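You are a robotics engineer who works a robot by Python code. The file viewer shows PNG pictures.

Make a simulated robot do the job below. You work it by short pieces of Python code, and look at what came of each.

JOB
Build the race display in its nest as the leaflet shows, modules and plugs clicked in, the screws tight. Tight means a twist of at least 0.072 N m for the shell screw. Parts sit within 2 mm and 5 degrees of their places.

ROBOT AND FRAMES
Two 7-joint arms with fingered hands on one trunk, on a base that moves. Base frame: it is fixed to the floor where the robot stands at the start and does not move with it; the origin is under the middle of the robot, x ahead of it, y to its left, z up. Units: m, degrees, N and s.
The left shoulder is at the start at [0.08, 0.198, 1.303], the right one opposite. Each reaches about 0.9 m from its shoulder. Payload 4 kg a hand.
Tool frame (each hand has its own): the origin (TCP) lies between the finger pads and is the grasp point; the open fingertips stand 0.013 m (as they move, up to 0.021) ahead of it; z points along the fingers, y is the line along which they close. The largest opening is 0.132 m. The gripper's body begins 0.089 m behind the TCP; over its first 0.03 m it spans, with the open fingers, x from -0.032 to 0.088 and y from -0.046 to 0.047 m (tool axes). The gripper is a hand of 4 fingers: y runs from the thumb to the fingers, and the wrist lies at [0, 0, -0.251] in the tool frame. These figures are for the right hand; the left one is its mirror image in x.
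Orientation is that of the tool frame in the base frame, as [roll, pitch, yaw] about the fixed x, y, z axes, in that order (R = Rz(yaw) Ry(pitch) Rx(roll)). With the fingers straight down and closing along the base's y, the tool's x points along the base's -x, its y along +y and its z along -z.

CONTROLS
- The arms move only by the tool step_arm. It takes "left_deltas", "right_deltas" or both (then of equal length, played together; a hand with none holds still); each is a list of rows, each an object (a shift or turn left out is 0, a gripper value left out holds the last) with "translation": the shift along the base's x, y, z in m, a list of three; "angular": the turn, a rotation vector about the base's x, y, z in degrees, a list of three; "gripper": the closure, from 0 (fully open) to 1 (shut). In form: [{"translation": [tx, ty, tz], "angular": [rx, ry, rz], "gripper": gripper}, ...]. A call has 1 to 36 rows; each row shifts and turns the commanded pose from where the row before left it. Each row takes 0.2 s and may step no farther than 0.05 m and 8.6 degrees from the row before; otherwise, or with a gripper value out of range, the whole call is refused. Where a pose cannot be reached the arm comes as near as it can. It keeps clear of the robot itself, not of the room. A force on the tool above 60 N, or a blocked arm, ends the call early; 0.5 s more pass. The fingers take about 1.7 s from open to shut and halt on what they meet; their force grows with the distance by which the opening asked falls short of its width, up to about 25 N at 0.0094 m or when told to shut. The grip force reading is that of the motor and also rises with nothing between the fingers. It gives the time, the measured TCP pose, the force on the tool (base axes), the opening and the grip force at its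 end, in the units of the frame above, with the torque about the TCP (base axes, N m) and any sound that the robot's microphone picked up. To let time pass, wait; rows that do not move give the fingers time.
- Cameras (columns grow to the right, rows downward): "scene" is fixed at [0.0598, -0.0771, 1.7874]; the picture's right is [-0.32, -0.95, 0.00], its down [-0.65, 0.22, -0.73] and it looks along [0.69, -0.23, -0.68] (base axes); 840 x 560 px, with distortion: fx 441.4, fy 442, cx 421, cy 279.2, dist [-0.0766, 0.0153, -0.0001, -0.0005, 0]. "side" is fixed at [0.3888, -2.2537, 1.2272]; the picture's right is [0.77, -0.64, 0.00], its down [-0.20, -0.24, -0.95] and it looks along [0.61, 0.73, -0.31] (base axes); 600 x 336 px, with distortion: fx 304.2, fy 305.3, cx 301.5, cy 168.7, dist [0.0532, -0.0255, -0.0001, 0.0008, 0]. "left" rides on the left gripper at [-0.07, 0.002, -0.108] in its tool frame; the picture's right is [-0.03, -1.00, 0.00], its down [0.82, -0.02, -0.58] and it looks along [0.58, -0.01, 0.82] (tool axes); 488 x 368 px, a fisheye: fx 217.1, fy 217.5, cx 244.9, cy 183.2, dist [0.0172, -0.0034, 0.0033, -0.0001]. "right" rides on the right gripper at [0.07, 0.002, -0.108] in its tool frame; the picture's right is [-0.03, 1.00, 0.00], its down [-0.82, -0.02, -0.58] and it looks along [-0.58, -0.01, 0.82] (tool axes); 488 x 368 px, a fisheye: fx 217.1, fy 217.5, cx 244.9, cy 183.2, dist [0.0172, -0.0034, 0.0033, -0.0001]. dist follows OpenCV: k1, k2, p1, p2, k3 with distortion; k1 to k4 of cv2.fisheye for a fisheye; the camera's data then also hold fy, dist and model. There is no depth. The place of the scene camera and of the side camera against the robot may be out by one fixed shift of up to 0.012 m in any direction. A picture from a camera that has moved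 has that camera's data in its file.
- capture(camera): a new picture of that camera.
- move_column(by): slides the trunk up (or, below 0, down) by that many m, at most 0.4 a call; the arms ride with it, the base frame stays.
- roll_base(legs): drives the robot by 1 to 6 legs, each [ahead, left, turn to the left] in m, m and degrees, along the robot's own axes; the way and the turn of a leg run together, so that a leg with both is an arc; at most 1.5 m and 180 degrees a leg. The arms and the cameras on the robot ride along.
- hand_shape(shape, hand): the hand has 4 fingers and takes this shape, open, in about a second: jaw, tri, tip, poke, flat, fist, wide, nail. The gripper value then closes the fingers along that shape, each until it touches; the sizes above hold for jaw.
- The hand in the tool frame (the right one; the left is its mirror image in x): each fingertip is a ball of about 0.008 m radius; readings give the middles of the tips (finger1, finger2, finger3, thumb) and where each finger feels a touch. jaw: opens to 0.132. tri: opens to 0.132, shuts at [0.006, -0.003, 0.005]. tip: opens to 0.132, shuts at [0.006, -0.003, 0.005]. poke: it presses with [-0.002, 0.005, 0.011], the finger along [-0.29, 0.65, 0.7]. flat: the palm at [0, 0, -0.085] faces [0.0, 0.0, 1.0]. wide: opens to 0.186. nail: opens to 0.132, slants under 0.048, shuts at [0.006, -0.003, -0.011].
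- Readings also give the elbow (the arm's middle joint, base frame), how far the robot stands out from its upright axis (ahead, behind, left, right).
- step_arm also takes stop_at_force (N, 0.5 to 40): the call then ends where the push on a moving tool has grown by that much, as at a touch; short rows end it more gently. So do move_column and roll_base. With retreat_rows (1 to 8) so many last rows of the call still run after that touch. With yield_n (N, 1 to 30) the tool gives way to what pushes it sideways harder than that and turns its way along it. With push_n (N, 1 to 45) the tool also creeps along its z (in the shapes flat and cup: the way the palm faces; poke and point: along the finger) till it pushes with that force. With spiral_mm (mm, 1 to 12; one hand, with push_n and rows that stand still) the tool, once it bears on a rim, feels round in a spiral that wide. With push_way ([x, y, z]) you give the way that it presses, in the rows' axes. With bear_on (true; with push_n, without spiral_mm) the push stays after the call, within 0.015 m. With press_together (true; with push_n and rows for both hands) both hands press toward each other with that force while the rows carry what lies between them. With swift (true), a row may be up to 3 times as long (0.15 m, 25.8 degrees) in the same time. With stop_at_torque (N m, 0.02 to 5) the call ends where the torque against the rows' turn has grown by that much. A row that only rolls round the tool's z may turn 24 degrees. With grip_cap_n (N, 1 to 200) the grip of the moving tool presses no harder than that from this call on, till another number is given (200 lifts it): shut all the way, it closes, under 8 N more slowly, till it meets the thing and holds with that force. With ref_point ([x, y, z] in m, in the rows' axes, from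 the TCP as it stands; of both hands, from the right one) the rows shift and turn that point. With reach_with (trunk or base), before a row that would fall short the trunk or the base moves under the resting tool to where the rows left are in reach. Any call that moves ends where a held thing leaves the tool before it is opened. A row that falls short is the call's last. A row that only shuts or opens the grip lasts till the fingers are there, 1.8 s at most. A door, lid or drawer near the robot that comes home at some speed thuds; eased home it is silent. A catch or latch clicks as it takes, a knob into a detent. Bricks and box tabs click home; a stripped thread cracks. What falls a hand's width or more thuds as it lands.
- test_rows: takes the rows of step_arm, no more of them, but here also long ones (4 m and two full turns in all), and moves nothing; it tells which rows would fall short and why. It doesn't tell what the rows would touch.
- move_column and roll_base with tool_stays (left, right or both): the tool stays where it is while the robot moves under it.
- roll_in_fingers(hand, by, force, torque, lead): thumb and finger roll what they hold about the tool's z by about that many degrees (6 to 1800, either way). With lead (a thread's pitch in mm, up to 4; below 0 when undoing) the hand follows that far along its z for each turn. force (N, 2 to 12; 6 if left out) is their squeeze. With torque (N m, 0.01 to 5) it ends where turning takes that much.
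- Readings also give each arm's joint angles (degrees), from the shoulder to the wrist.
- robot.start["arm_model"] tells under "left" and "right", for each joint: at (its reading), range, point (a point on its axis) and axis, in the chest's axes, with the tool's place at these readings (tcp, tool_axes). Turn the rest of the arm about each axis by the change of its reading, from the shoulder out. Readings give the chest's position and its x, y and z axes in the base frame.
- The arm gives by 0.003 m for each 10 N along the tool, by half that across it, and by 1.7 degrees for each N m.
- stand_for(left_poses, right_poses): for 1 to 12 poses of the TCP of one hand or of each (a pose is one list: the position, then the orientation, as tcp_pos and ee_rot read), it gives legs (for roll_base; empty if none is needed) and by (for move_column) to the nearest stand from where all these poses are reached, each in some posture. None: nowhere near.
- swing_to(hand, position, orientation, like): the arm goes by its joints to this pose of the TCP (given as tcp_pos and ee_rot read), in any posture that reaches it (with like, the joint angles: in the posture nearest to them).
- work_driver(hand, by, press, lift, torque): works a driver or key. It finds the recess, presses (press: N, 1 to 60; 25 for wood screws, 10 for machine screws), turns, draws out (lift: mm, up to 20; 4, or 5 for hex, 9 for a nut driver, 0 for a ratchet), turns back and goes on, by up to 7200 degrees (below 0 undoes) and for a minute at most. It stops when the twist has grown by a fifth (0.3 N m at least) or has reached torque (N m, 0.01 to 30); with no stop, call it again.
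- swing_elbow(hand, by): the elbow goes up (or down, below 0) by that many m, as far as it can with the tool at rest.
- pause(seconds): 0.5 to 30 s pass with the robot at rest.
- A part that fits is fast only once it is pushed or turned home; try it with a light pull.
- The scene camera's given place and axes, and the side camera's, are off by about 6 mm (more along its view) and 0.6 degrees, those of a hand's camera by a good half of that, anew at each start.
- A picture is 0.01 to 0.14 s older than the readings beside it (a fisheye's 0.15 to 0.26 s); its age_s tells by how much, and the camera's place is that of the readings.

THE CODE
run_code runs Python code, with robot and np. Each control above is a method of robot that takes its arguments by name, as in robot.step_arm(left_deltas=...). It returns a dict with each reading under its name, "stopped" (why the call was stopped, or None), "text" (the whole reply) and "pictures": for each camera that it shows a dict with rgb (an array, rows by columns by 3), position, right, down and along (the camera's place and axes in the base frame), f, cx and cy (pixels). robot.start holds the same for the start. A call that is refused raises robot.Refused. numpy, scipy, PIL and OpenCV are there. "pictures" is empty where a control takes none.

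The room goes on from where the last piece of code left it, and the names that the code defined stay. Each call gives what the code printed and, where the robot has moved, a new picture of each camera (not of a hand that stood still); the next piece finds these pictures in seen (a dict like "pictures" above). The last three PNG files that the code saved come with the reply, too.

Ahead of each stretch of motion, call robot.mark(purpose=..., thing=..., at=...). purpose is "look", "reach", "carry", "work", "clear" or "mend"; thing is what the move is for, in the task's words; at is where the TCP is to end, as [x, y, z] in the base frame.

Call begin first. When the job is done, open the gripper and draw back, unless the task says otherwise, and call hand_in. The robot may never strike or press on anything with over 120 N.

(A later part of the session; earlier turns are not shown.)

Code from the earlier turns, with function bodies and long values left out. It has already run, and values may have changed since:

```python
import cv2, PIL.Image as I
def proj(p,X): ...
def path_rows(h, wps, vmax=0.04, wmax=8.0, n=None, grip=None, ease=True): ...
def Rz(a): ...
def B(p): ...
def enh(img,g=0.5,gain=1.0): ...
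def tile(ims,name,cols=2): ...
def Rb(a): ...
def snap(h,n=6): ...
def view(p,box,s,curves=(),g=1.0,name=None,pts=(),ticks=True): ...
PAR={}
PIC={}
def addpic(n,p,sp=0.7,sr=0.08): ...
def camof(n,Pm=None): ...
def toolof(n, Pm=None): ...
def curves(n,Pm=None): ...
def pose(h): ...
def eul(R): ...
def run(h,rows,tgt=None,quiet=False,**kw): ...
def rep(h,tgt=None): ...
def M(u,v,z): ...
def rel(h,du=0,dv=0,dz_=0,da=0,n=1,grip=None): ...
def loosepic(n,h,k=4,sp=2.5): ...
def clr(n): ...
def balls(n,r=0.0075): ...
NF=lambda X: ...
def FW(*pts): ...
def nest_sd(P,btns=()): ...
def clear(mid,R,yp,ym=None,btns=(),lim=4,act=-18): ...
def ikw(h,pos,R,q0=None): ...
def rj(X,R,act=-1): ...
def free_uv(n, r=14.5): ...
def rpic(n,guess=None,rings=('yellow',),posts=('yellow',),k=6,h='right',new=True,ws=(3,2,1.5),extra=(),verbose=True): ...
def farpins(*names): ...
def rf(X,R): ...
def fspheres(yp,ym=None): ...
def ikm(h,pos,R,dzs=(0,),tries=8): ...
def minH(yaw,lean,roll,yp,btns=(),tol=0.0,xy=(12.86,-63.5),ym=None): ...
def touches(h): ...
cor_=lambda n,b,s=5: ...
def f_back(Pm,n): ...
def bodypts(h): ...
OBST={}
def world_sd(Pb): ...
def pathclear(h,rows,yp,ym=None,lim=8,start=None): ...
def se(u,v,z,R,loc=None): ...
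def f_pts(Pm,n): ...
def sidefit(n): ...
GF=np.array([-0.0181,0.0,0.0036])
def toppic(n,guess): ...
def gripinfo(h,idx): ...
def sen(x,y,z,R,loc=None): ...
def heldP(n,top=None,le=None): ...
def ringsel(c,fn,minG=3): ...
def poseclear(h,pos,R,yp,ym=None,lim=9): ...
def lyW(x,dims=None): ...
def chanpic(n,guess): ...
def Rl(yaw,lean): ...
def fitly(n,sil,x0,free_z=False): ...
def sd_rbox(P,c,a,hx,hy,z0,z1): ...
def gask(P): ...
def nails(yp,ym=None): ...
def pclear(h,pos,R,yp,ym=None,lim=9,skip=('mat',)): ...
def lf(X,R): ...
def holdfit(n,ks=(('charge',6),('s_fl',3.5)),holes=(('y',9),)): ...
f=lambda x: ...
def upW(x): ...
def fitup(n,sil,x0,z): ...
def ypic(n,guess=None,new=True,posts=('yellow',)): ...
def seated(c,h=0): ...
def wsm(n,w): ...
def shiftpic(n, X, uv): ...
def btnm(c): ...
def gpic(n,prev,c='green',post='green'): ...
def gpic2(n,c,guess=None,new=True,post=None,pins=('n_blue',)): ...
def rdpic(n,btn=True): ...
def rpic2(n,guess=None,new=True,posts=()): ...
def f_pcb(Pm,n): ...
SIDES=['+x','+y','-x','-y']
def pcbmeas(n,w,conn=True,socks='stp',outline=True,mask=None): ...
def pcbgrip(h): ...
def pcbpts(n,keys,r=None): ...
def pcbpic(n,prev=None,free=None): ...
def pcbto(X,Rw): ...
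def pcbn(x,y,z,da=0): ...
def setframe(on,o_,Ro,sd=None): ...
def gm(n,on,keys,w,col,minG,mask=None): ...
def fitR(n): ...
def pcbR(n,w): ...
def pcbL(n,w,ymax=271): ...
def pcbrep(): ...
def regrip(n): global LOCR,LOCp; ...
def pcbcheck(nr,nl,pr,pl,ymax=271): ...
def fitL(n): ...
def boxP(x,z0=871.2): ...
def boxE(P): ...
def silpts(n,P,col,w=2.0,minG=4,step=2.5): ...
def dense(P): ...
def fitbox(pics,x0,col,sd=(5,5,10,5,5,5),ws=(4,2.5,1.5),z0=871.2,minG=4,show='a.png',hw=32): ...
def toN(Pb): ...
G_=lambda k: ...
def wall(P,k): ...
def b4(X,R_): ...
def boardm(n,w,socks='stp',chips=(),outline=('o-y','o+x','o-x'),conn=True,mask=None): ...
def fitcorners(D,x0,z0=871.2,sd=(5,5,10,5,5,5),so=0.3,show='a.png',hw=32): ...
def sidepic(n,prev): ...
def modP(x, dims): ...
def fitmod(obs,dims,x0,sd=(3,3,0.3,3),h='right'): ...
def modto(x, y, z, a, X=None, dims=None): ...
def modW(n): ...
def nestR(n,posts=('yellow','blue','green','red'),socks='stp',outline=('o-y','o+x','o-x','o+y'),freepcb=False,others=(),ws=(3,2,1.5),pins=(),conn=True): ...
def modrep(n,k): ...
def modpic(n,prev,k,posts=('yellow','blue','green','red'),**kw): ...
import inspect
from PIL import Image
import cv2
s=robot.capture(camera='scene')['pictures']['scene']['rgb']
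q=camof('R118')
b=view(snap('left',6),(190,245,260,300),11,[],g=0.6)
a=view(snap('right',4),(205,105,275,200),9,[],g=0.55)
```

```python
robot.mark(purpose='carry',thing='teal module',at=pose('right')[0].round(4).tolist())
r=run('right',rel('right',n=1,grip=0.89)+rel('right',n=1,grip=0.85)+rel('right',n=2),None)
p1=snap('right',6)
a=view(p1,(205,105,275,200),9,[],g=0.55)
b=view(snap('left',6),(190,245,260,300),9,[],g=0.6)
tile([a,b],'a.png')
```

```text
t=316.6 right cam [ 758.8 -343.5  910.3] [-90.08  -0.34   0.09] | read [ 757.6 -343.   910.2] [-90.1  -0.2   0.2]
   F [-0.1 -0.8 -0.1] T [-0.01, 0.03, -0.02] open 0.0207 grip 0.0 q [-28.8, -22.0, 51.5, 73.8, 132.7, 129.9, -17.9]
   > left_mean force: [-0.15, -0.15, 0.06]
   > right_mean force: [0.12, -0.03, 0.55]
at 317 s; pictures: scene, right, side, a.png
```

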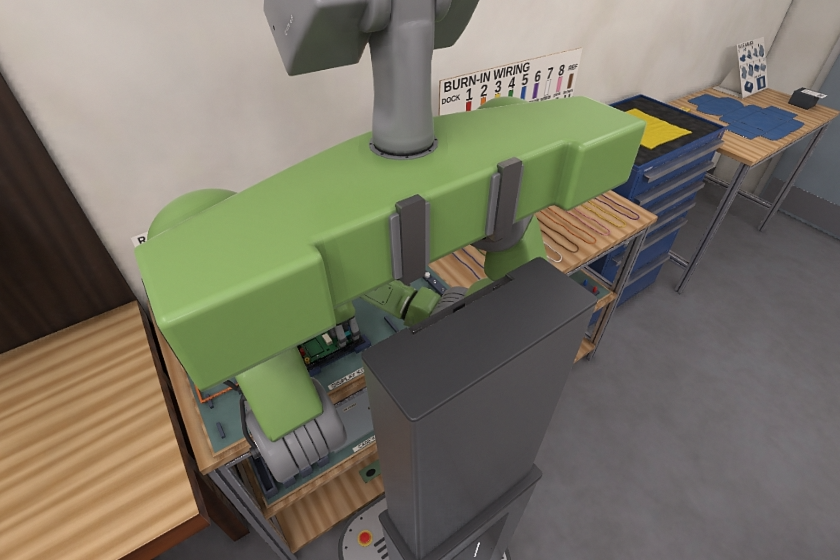

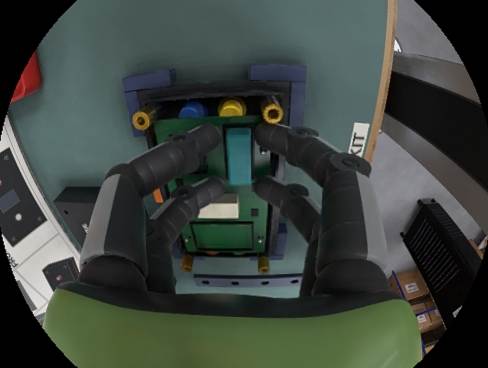

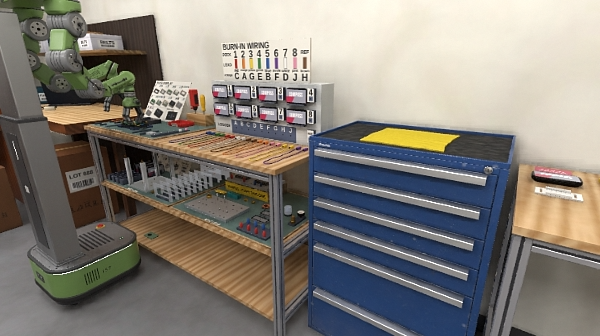

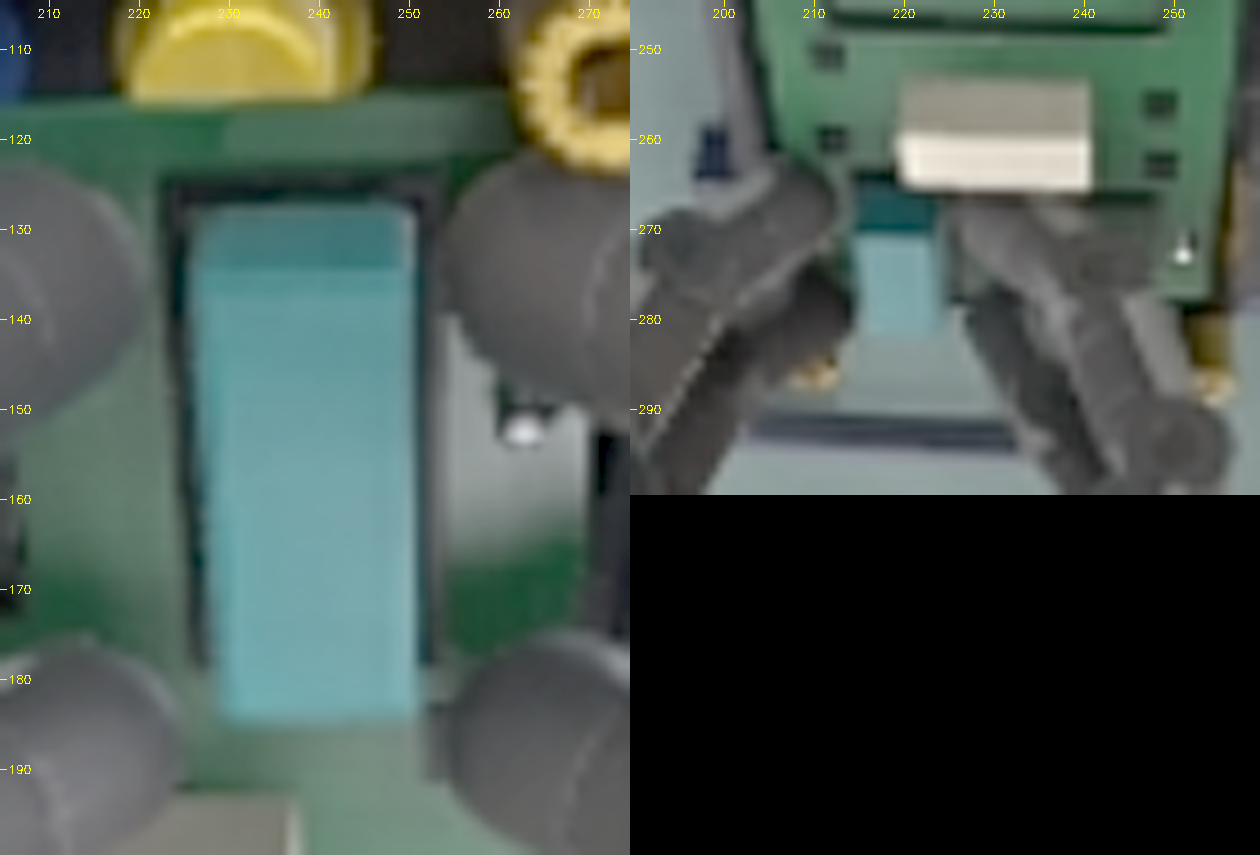

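```python
def fitnew(n,prev,p=None,hide=None,**kw):
    clr(n)
    if p is None: loosepic(n,'right',6,2.0)
    else: addpic(n,p,2.0,0.12)
    free_uv(n); o1=(toolof(prev)[0]-PIC[prev]['tcp'])*1000
    for i in range(3): PAR[f'pic.{n}.{i}']=o1[i]*0.7
    if hide is not None:
        for Hh in hide:
            q=camof(n); H=cv2.convexHull(proj(q,dense(Hh)).astype(np.float32)).astype(np.int32); m=np.zeros((368,488),np.uint8); cv2.fillConvexPoly(m,H,1); PIC[n]['fm']|=cv2.dilate(m,np.ones((3,3),np.uint8))>0
    nestR(n,**kw); t,R=toolof(n); print('tcp nest',NF(t),eul(R))
def nbox(x,y,z,L,Wd,H,a=0):
    c=np.array([[sx*L/2,sy*Wd/2,zz] for sx in (1,-1) for sy in (1,-1) for zz in (0,H)]); return FW(*(c@Rz(a).T+[x,y,z]))
fitnew('R119','R118',p=p1,hide=[nbox(-16.8,-39.6,17,14.3,34.6,10.4)])
print(NF(toolof('R118')[0]))
ims=[]
for n in ['R118','R119']:
    ims.append(view(camof(n),(205,105,275,200),10,[np.vstack([curves('pcb')['t'+s] for s in SIDES]),boxE(nbox(-16.8,-39.6,15.8,14.3,34.6,10.4)),boxE(nbox(-16.8,-39.6,18.7,14.3,34.6,10.4))],g=0.55))
tile(ims,'a.png')
```

```text
pic.R119 0=0.22(0.31) 1=1.18(0.26) 2=1.00(0.38) 3=0.04(0.11) 4=0.03(0.11) 5=-0.06(0.09)
med|r| 0.49 bad: [(('R119', 'front', 'pc_yellow'), 2.3), (('R119', 'front', 'pc_blue'), -1.3), (('R119', 'pcb', 'o-y'), -1.2), (('R119', 'pcb', 's+y'), 0.9), (('R119', 'pcb', 't+x'), 0.6), (('R119', 'pcb', 'p+y'), 1.2)]
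tcp nest [-16.9 -36.7  29.8] [-90.14  -0.29   0.08]
[-16.4 -36.8  30.9]
at 317 s; pictures: a.png
```

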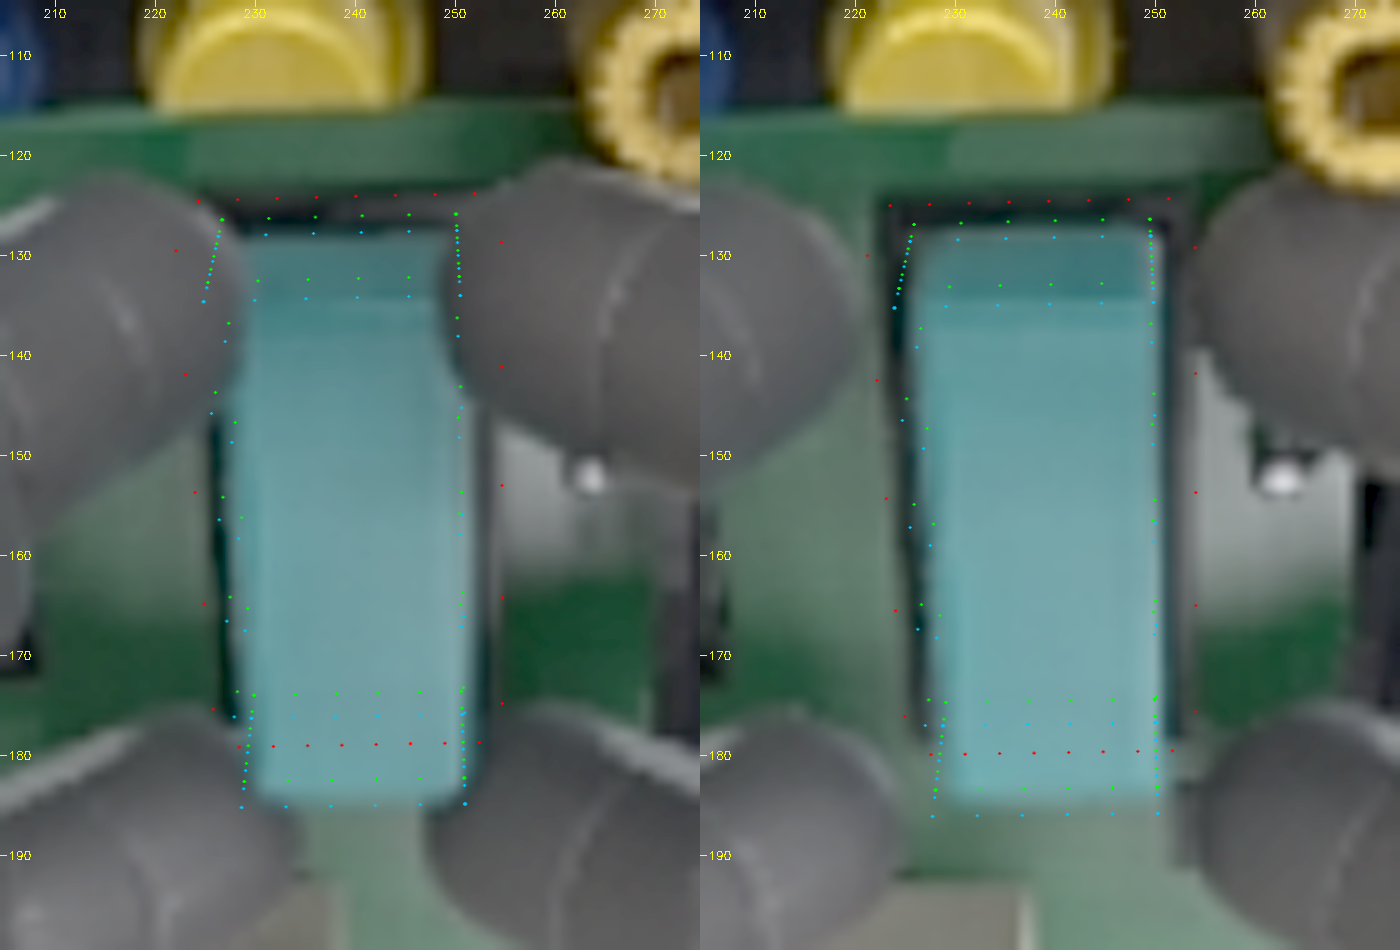

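```python
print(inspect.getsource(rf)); print(GF)
t,R=pose('right'); R1=Rb(-72)
zc=NF(t)[2]-3.6   # ball centre now
P1=rf(FW((-16.8,-39.0,zc+14))[0]*1.0,R1) if False else None
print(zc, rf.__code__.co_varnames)
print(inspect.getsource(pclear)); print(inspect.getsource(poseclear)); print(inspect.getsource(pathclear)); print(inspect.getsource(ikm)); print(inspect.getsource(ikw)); print(OBST.keys() if hasattr(OBST,'keys') else OBST)
```

```text
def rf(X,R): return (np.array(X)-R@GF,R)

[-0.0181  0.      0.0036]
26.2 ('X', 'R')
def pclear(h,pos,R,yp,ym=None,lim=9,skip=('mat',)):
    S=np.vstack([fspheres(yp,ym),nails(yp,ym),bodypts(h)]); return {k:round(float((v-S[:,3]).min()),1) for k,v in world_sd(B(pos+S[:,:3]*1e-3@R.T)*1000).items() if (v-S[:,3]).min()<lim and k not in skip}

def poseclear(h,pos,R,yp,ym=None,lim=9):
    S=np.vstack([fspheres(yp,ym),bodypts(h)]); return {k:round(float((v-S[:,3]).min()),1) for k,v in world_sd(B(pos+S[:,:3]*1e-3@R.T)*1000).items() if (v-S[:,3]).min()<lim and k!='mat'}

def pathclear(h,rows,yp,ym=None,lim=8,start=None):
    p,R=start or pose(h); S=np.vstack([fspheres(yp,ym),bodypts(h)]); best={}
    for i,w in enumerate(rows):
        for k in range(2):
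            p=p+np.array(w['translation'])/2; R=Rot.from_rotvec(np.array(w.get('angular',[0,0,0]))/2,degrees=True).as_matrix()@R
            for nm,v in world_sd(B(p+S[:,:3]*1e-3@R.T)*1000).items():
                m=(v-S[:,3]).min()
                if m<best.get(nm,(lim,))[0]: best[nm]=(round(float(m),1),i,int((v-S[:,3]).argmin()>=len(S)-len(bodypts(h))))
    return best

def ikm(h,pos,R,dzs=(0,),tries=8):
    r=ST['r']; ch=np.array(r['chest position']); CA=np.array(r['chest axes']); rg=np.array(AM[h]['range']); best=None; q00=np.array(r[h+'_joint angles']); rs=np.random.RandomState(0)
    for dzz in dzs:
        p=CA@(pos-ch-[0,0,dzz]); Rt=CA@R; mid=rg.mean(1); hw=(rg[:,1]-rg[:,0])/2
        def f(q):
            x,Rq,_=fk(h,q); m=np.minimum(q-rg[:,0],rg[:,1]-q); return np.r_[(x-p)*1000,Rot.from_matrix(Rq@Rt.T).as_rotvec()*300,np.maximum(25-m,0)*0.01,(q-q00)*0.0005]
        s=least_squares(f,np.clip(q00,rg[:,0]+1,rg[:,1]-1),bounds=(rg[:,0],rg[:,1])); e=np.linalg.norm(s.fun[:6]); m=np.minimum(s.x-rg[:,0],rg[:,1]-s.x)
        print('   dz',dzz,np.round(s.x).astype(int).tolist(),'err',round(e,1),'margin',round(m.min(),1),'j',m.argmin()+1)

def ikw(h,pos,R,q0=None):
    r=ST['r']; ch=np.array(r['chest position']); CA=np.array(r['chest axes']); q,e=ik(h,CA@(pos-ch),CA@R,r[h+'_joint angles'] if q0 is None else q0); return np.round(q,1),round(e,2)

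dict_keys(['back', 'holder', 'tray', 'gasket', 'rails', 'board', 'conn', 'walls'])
at 317 s; pictures: none, as the robot has not moved
```

```python
R1=Rb(-72); t,R=pose('right')
P1=rf(FW((-16.8,-38.5,zc+15))[0],R1)
print(pclear('right',*rf(FW((-16.8,-38.5,zc+8))[0],R1),8))
robot.mark(purpose='reach',thing='teal module',at=P1[0].round(4).tolist())
rows=path_rows('right',[(t+[0,0,0.015],R),P1],0.012,5)
for i,w in enumerate(rows):
    if i>=2: w['gripper']=1.0
print(len(rows))
r=run('right',rows+rel('right',n=2),P1,grip_cap_n=25)
fitnew('R120','R119',hide=[nbox(-16.8,-39.6,17,14.3,34.6,10.4)])
t,R=toolof('R120'); print('far pair',NF(t+R@GF))
a=view(camof('R120'),(180,120,300,240),7,[boxE(nbox(-16.8,-39.6,17.9,14.3,34.6,10.4)),balls('R120')],g=0.55)
b=view(snap('left',6),(190,245,260,300),9,[],g=0.6)
tile([a,b],'a.png')
```

```text
{'post': 5.5, 'pin': 6.2, 'board': 7.4, 'walls': 4.5}
6
t=318.7 right cam [ 763.6 -362.9  925.6] [-72.16  -0.02  -0.29] | read [ 764.2 -360.7  925.1] [-72.1   0.   -0.2] | aim [ 765.  -361.3  926.4] [-72.   0.  -0.]
   F [ 0.5 -1.  -0.1] T [-0.04, 0.0, 0.0] open 0.0002 grip 25.3 q [-25.4, -25.2, 57.5, 72.0, 131.7, 132.0, -40.6]
   > left_mean force: [-0.07, -0.03, 0.01]
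   > right_mean force: [-0.19, 0.02, 0.17]
pic.R120 0=0.76(0.34) 1=1.58(0.32) 2=0.29(0.49) 3=0.02(0.11) 4=-0.01(0.12) 5=-0.02(0.10)
med|r| 0.26 bad: [(('R120', 'front', 'pc_blue'), -0.6), (('R120', 'pcb', 'o-y'), -0.8), (('R120', 'pcb', 'o+x'), 0.7), (('R120', 'pcb', 'c+y'), -0.8), (('R120', 'pcb', 'c-y'), -1.1), (('R120', 'pcb', 's+y'), 0.8), (('R120', 'pcb', 'p+y'), 1.0), (('R120', 'pcb', 'p-x'), 0.7), (('R120', 'pcb', 't+x'), 1.4)]
tcp nest [-11.3 -55.9  44.3] [-72.18  -0.    -0.27]
far pair [-17.  -38.8  40.7]
at 319 s; pictures: scene, right, side, a.png
```

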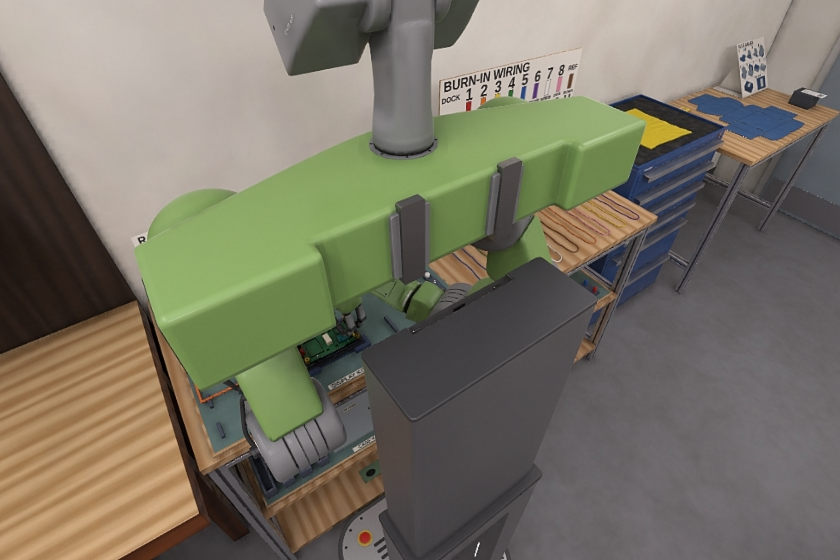

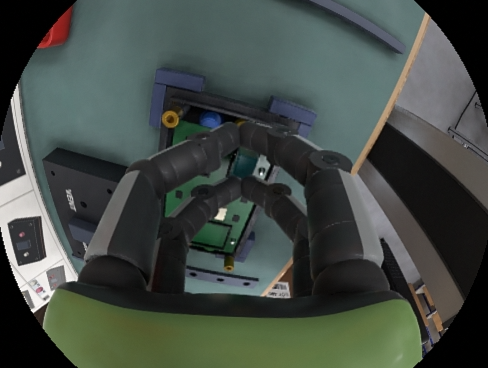

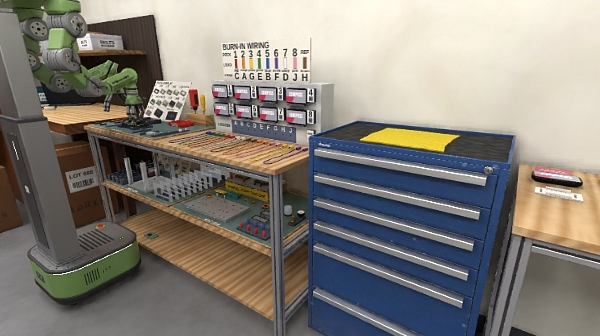

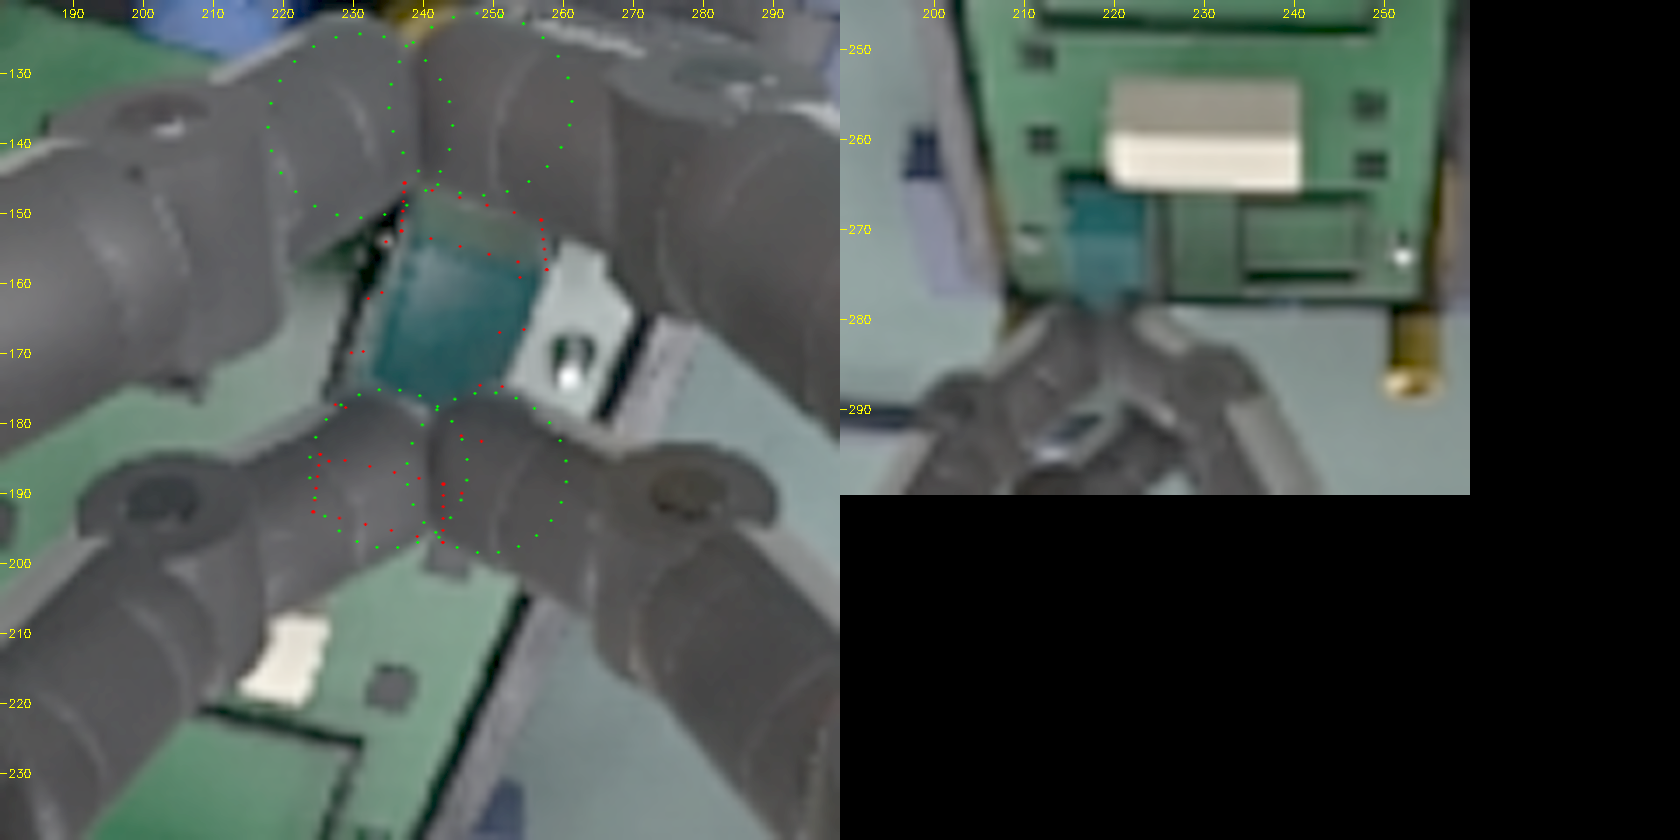

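```python
robot.mark(purpose='work',thing='teal module',at=(pose('right')[0]+[0,0,-0.005]).round(4).tolist())
r=run('right',rel('right',0,0,-12,n=6),None,stop_at_force=14)
print(r['text'])
b=view(snap('left',6),(190,245,260,300),9,[],g=0.6)
a=view(snap('right',4),(180,120,300,240),7,[],g=0.55)
tile([a,b],'a.png')
```

```text
t=320.5 right cam [ 766.4 -361.   921. ] [-72.25   0.27  -0.02] | read [ 765.4 -359.8  920.9] [-72.3   0.4  -0. ]
   F [0.6 0.2 1.1] T [-0.01, 0.01, -0.02] open 0.0002 grip 25.1 q [-25.3, -24.9, 56.4, 72.5, 132.9, 130.7, -39.8]
   > heard: snap
   > stopped in row 6 (right hand): the force on the tool changed by as much as was asked; the commanded pose now lies on the row's line, as far along as the tool got
time: 320.5
left_tcp_pos: [0.79, 0.1088, 0.9732]
left_ee_rot: [180.0, -0.2, -74.1]
left_contact_force: [-1.0, 0.0, 0.7]
left_wrist_torque: [-0.03, -0.02, -0.04]
left_opening: 0.1322
left_grip_force: 0.1
left_shape: jaw
left_fingertips: [[-0.0179, 0.0741, 0.0065], [0.0185, 0.0743, 0.0065], [0.0194, -0.0741, 0.0052], [-0.0177, -0.0753, 0.0055]]
left_joint angles: [0.8, -25.9, 59.3, 79.5, 119.8, 148.2, -61.5]
left_elbow: [0.5072, 0.0208, 1.1399]
right_tcp_pos: [0.8349, -0.1349, 0.9209]
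right_ee_rot: [180.0, 0.4, -56.3]
right_contact_force: [0.5, 0.4, 1.1]
right_wrist_torque: [-0.01, 0.01, -0.02]
right_opening: 0.0002
right_grip_force: 25.1
right_shape: jaw
right_fingertips: [[0.0183, 0.0063, 0.0057], [-0.0179, 0.0062, 0.004], [-0.0183, -0.0031, 0.0055], [0.0175, -0.0035, 0.0037]]
right_joint angles: [-25.3, -24.9, 56.4, 72.5, 132.9, 130.7, -39.8]
right_elbow: [0.6034, -0.3423, 1.1339]
right joints allow a turn about the tool's z of: [220.0, -140.0]
trunk travel left (down, up): [-0.821, 0.019]
robot x, y, heading: [0.4369, -0.2019, 16.2]
stands out: [0.51, 0.275, 0.297, 0.302]
chest position: [0.4395, -0.2036, 1.4101]
chest axes: [[0.9604, 0.2788, -0.0015], [-0.2788, 0.9604, -0.0003], [0.0014, 0.0007, 1.0]]
heard: snap
stops so far: 2
stopped in row 6 (right hand): the force on the tool changed by as much as was asked; the commanded pose now lies on the row's line, as far along as the tool got
at 320 s; pictures: scene, right, side, a.png
```

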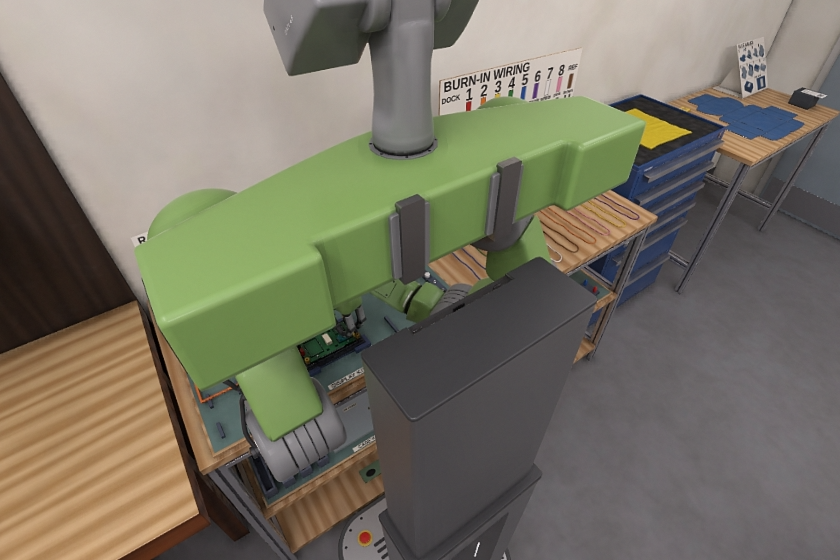

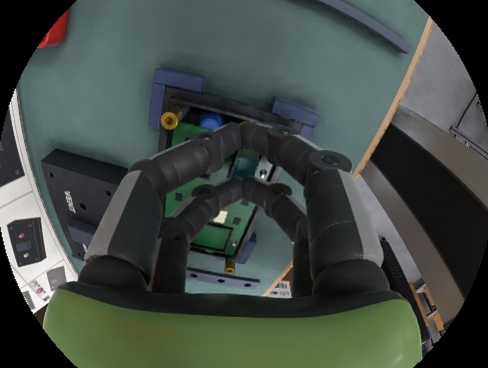

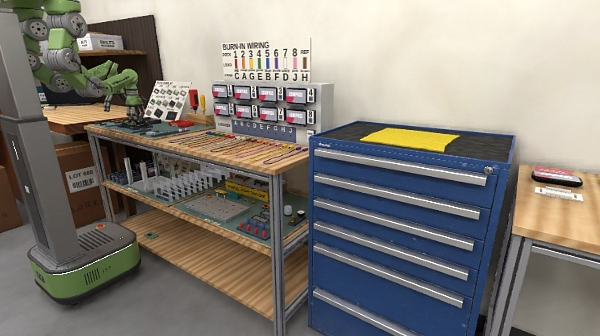

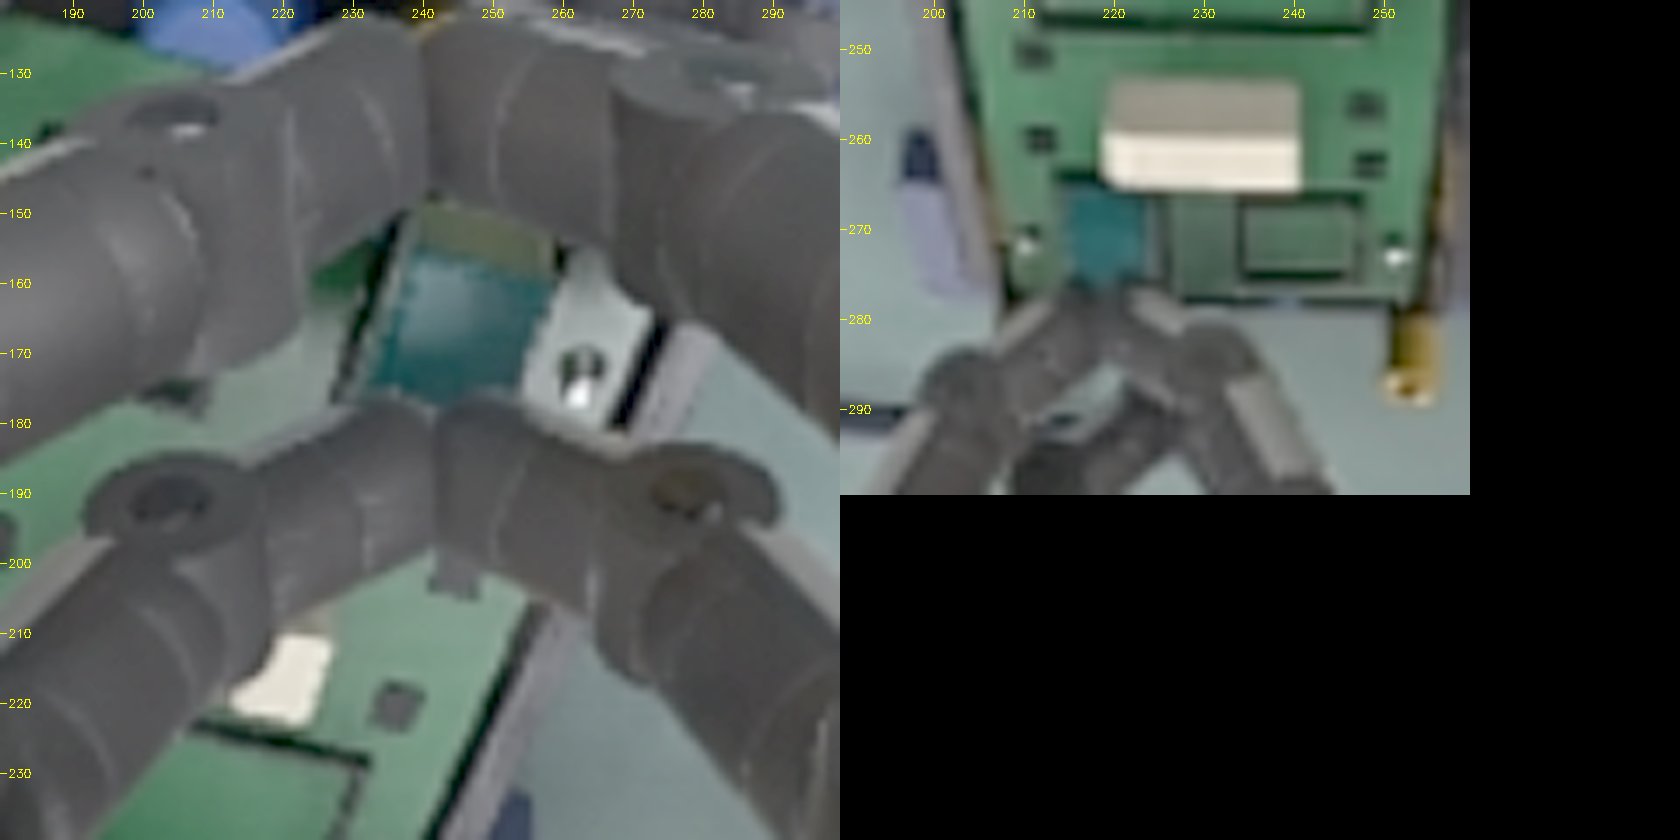

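```python
print([ (n,np.round(B(PIC[n]['position'])*1000).astype(int).tolist()) for n in PIC if n.startswith('R')][:40])
ims=[]
for n in ['R10','R13']:
    ims.append(cv2.resize(enh(PIC[n]['rgb'],0.8),None,fx=2,fy=2,interpolation=cv2.INTER_CUBIC))
tile(ims,'a.png')
s=robot.capture(camera='side')['pictures']['side']
I.fromarray(cv2.resize(s['rgb'][50:160,60:240],None,fx=8,fy=8,interpolation=cv2.INTER_CUBIC)).save('b.png')
```

```text
[('R3', [767, -553, 1205]), ('R4', [888, -678, 1108]), ('R5', [948, -703, 1032]), ('R6', [945, -707, 995]), ('R7', [941, -709, 995]), ('R8', [941, -709, 986]), ('R9', [941, -709, 986]), ('R10', [942, -708, 984]), ('R11', [942, -709, 984]), ('R12', [943, -710, 978]), ('R13', [942, -709, 978]), ('R14', [937, -710, 1003]), ('R15', [776, -381, 1044]), ('R16', [774, -385, 1010]), ('R17', [775, -382, 1004]), ('R18', [773, -383, 997]), ('R19', [771, -382, 995]), ('R20', [774, -382, 995]), ('R21', [774, -381, 1035]), ('R22', [816, -641, 1003]), ('R23', [817, -641, 980]), ('R24', [818, -640, 998]), ('R25', [775, -370, 1012]), ('R26', [774, -376, 1002]), ('R27', [772, -376, 1000]), ('R28', [772, -375, 999]), ('R29', [773, -373, 996]), ('R30', [774, -382, 1037]), ('R31', [888, -432, 1018]), ('R32', [895, -432, 992]), ('R33', [894, -433, 1000]), ('R34', [905, -430, 995]), ('R35', [910, -433, 992]), ('R36', [908, -433, 980]), ('R37', [906, -432, 996]), ('R38', [774, -378, 1013]), ('R39', [777, -378, 1003]), ('R40', [775, -376, 1000]), ('R41', [775, -376, 1002]), ('R42', [774, -376, 999])]
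at 320 s; pictures: a.png, b.png
```

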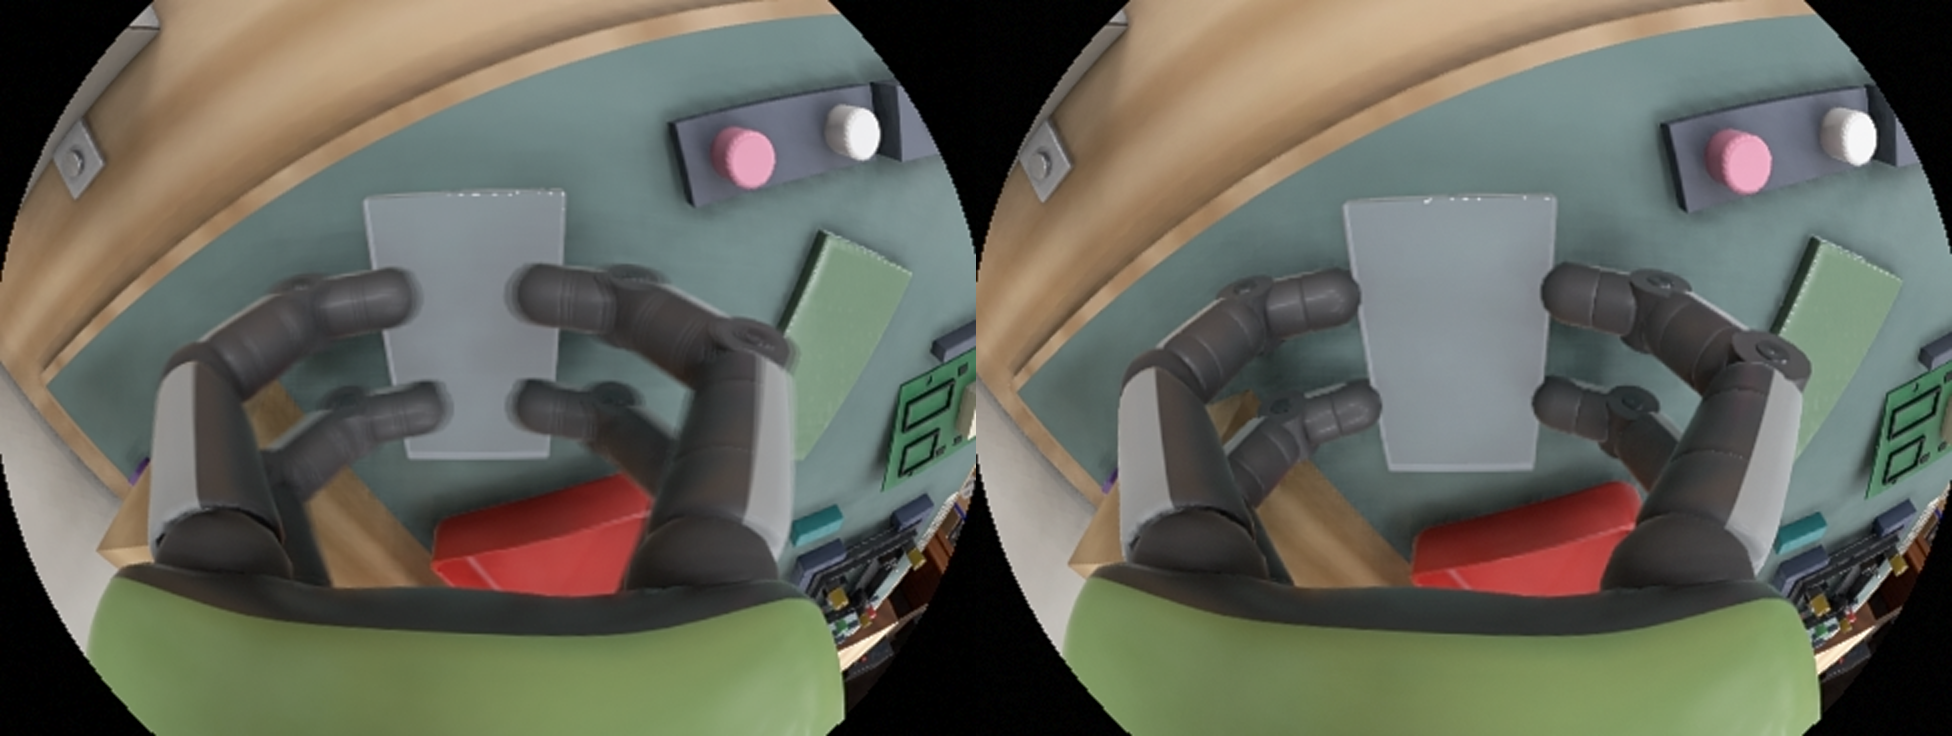

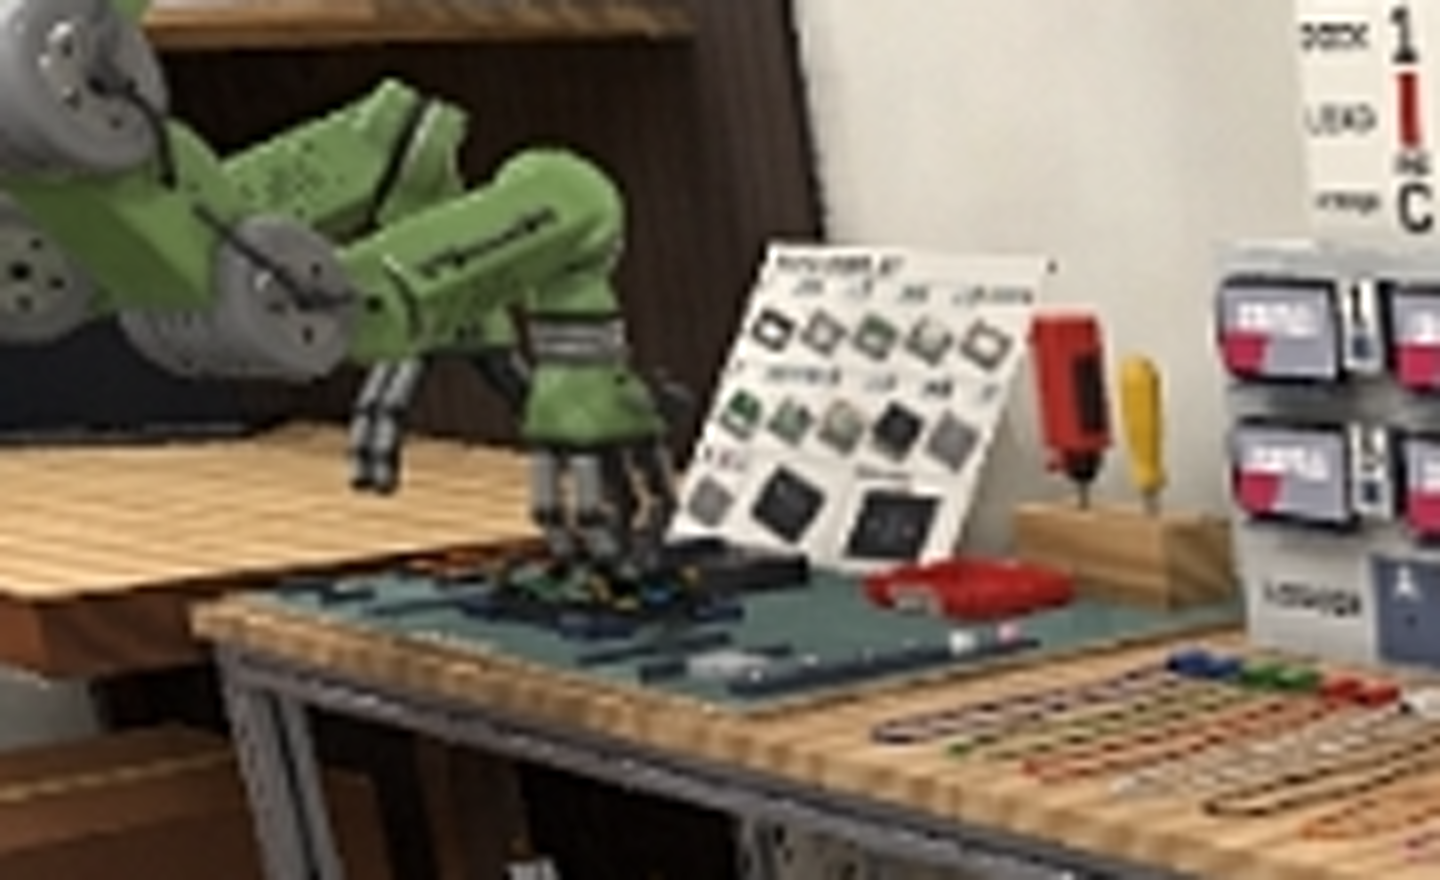

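```python
X=M(1130,-630,880); L=[]
for n in PIC:
    try:
        q=camof(n) if 'hand' in PIC[n] else PIC[n]
        d=X-q['position']
        if np.dot(d/np.linalg.norm(d),q['along'])<0.2: continue
        uv=proj(q,X)[0]
        if 0<uv[0]<q['rgb'].shape[1] and 0<uv[1]<q['rgb'].shape[0]:
            im=PIC[n]['rgb'].astype(int); x,y=uv.astype(int); sub=im[max(y-30,0):y+30,max(x-30,0):x+30]
            pur=((sub[...,2]-sub[...,1]>25)&(sub[...,0]-sub[...,1]>10)).sum()
            L.append((n,uv.round().astype(int).tolist(),np.round(B(q['position'])*1000).astype(int).tolist(),int(pur)))
    except Exception as e: print(n,e)
print([l for l in L if l[3]>0]); print([l[0] for l in L])
s0=robot.start['pictures']['scene']
uv=proj(s0,X)[0]; print(uv)
x,y=uv.astype(int)
view(s0,(x-90,y-80,x+70,y+50),9,[X[None]],g=0.8,name='a.png')
```

```text
[('R8', [90, 239], [938, -703, 987], 5), ('R9', [91, 239], [938, -704, 987], 2), ('R10', [91, 240], [939, -703, 986], 25), ('R11', [93, 240], [940, -705, 987], 2), ('R12', [90, 244], [940, -704, 981], 15), ('R13', [89, 244], [939, -704, 981], 19)]
['R3', 'R4', 'R5', 'L2', 'L3', 'R6', 'R7', 'R8', 'R9', 'R10', 'R11', 'R12', 'R13', 'R14', 'R22', 'R23', 'R24', 'L4', 'L5', 'L6', 'L7', 'L8', 'L9', 'L10', 'L11', 'L12', 'L13', 'L14', 'L15', 'L16', 'L17', 'L18', 'L19', 'L20', 'R53', 'R54', 'R55', 'R56', 'R57', 'R58', 'R59', 'R60', 'R61', 'R62', 'R63', 'R80', 'R87', 'R88', 'R89', 'R90', 'R91', 'R92', 'L25', 'L26', 'L27', 'L28', 'L29', 'L30', 'L31', 'L32', 'L33', 'L34', 'L35', 'L36', 'L37', 'L38', 'R105', 'L39', 'R106', 'L40', 'R107', 'L41', 'R108', 'L42', 'R109', 'L43', 'R110', 'R111', 'R112', 'L44']
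[368.5014 231.314 ]
at 320 s; pictures: a.png
```

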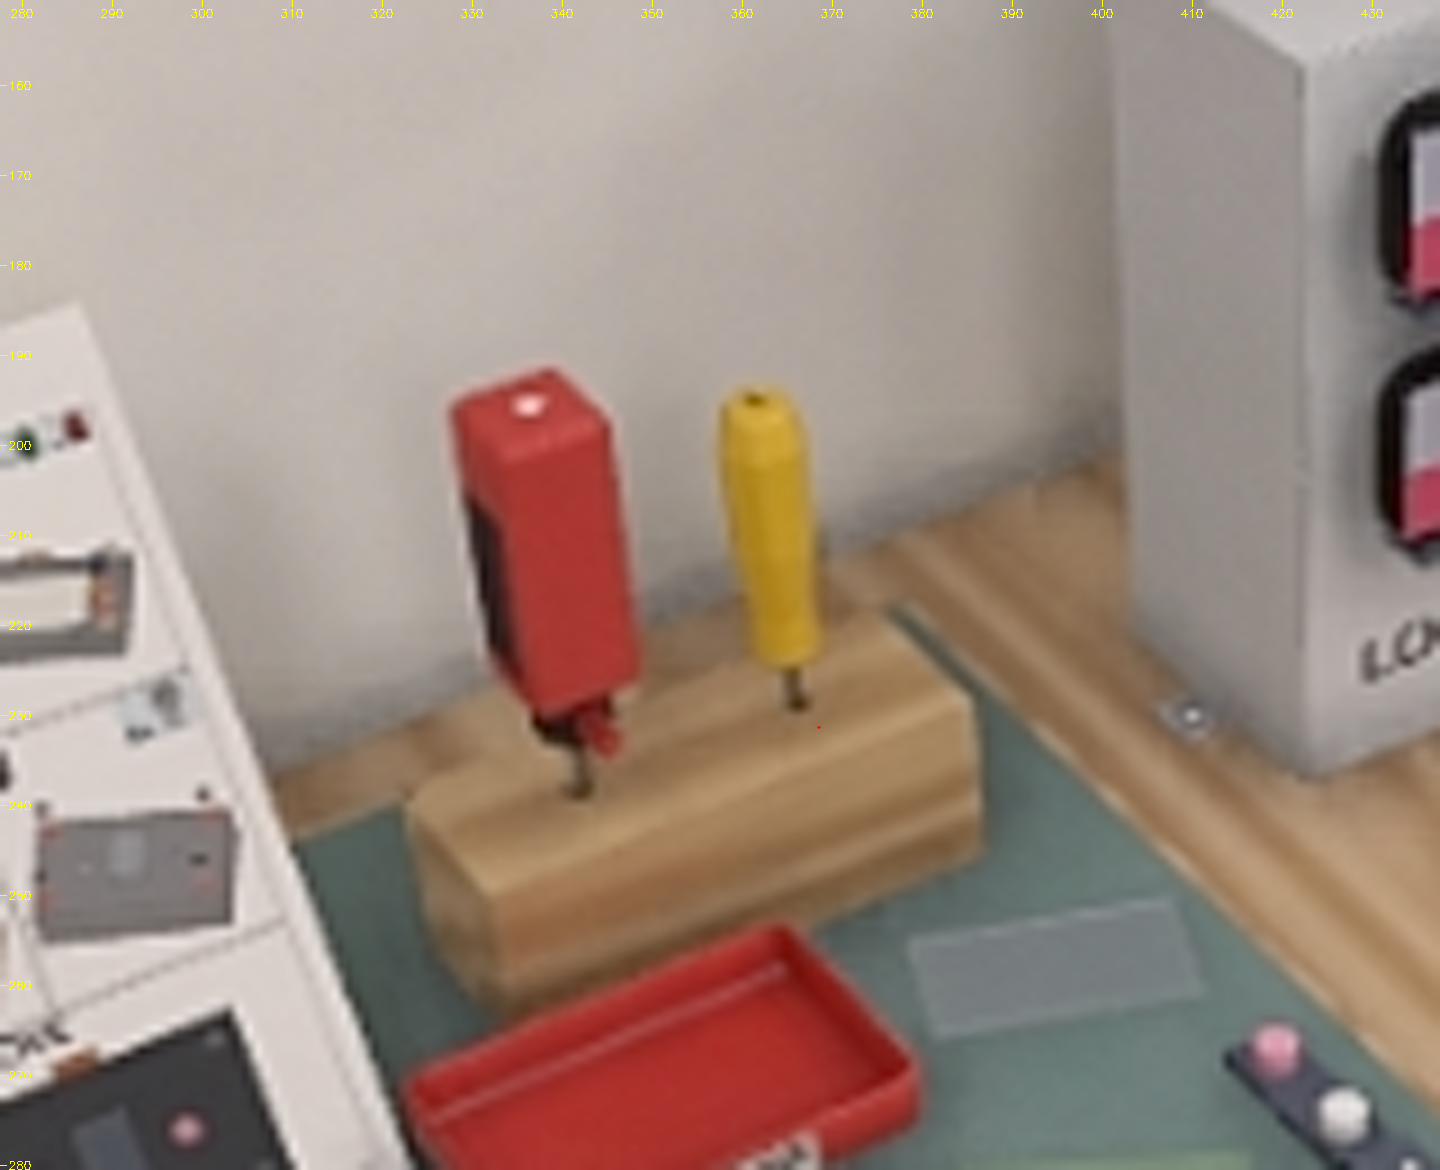

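```python
ims=[view(camof(n),(20,170,150,300),5,[],g=0.7) for n in ['R10','R13','R14','R5']]
tile(ims,'a.png')
sd=snap_side=[robot.capture(camera='side')['pictures']['side'] for i in range(8)]
ps=dict(sd[-1]); ps['rgb']=np.mean([p['rgb'] for p in sd],0).round().astype(np.uint8)
view(ps,(175,75,230,140),16,[X[None]],g=0.8,name='b.png')
print([k for k in PAR if k.startswith('pic.S') or k.startswith('he.')][:30])
```

```text
['he.right.0', 'he.right.1', 'he.right.2', 'he.right.3', 'he.right.4', 'he.right.5', 'he.left.0', 'he.left.1', 'he.left.2', 'he.left.3', 'he.left.4', 'he.left.5']
at 320 s; pictures: a.png, b.png
```

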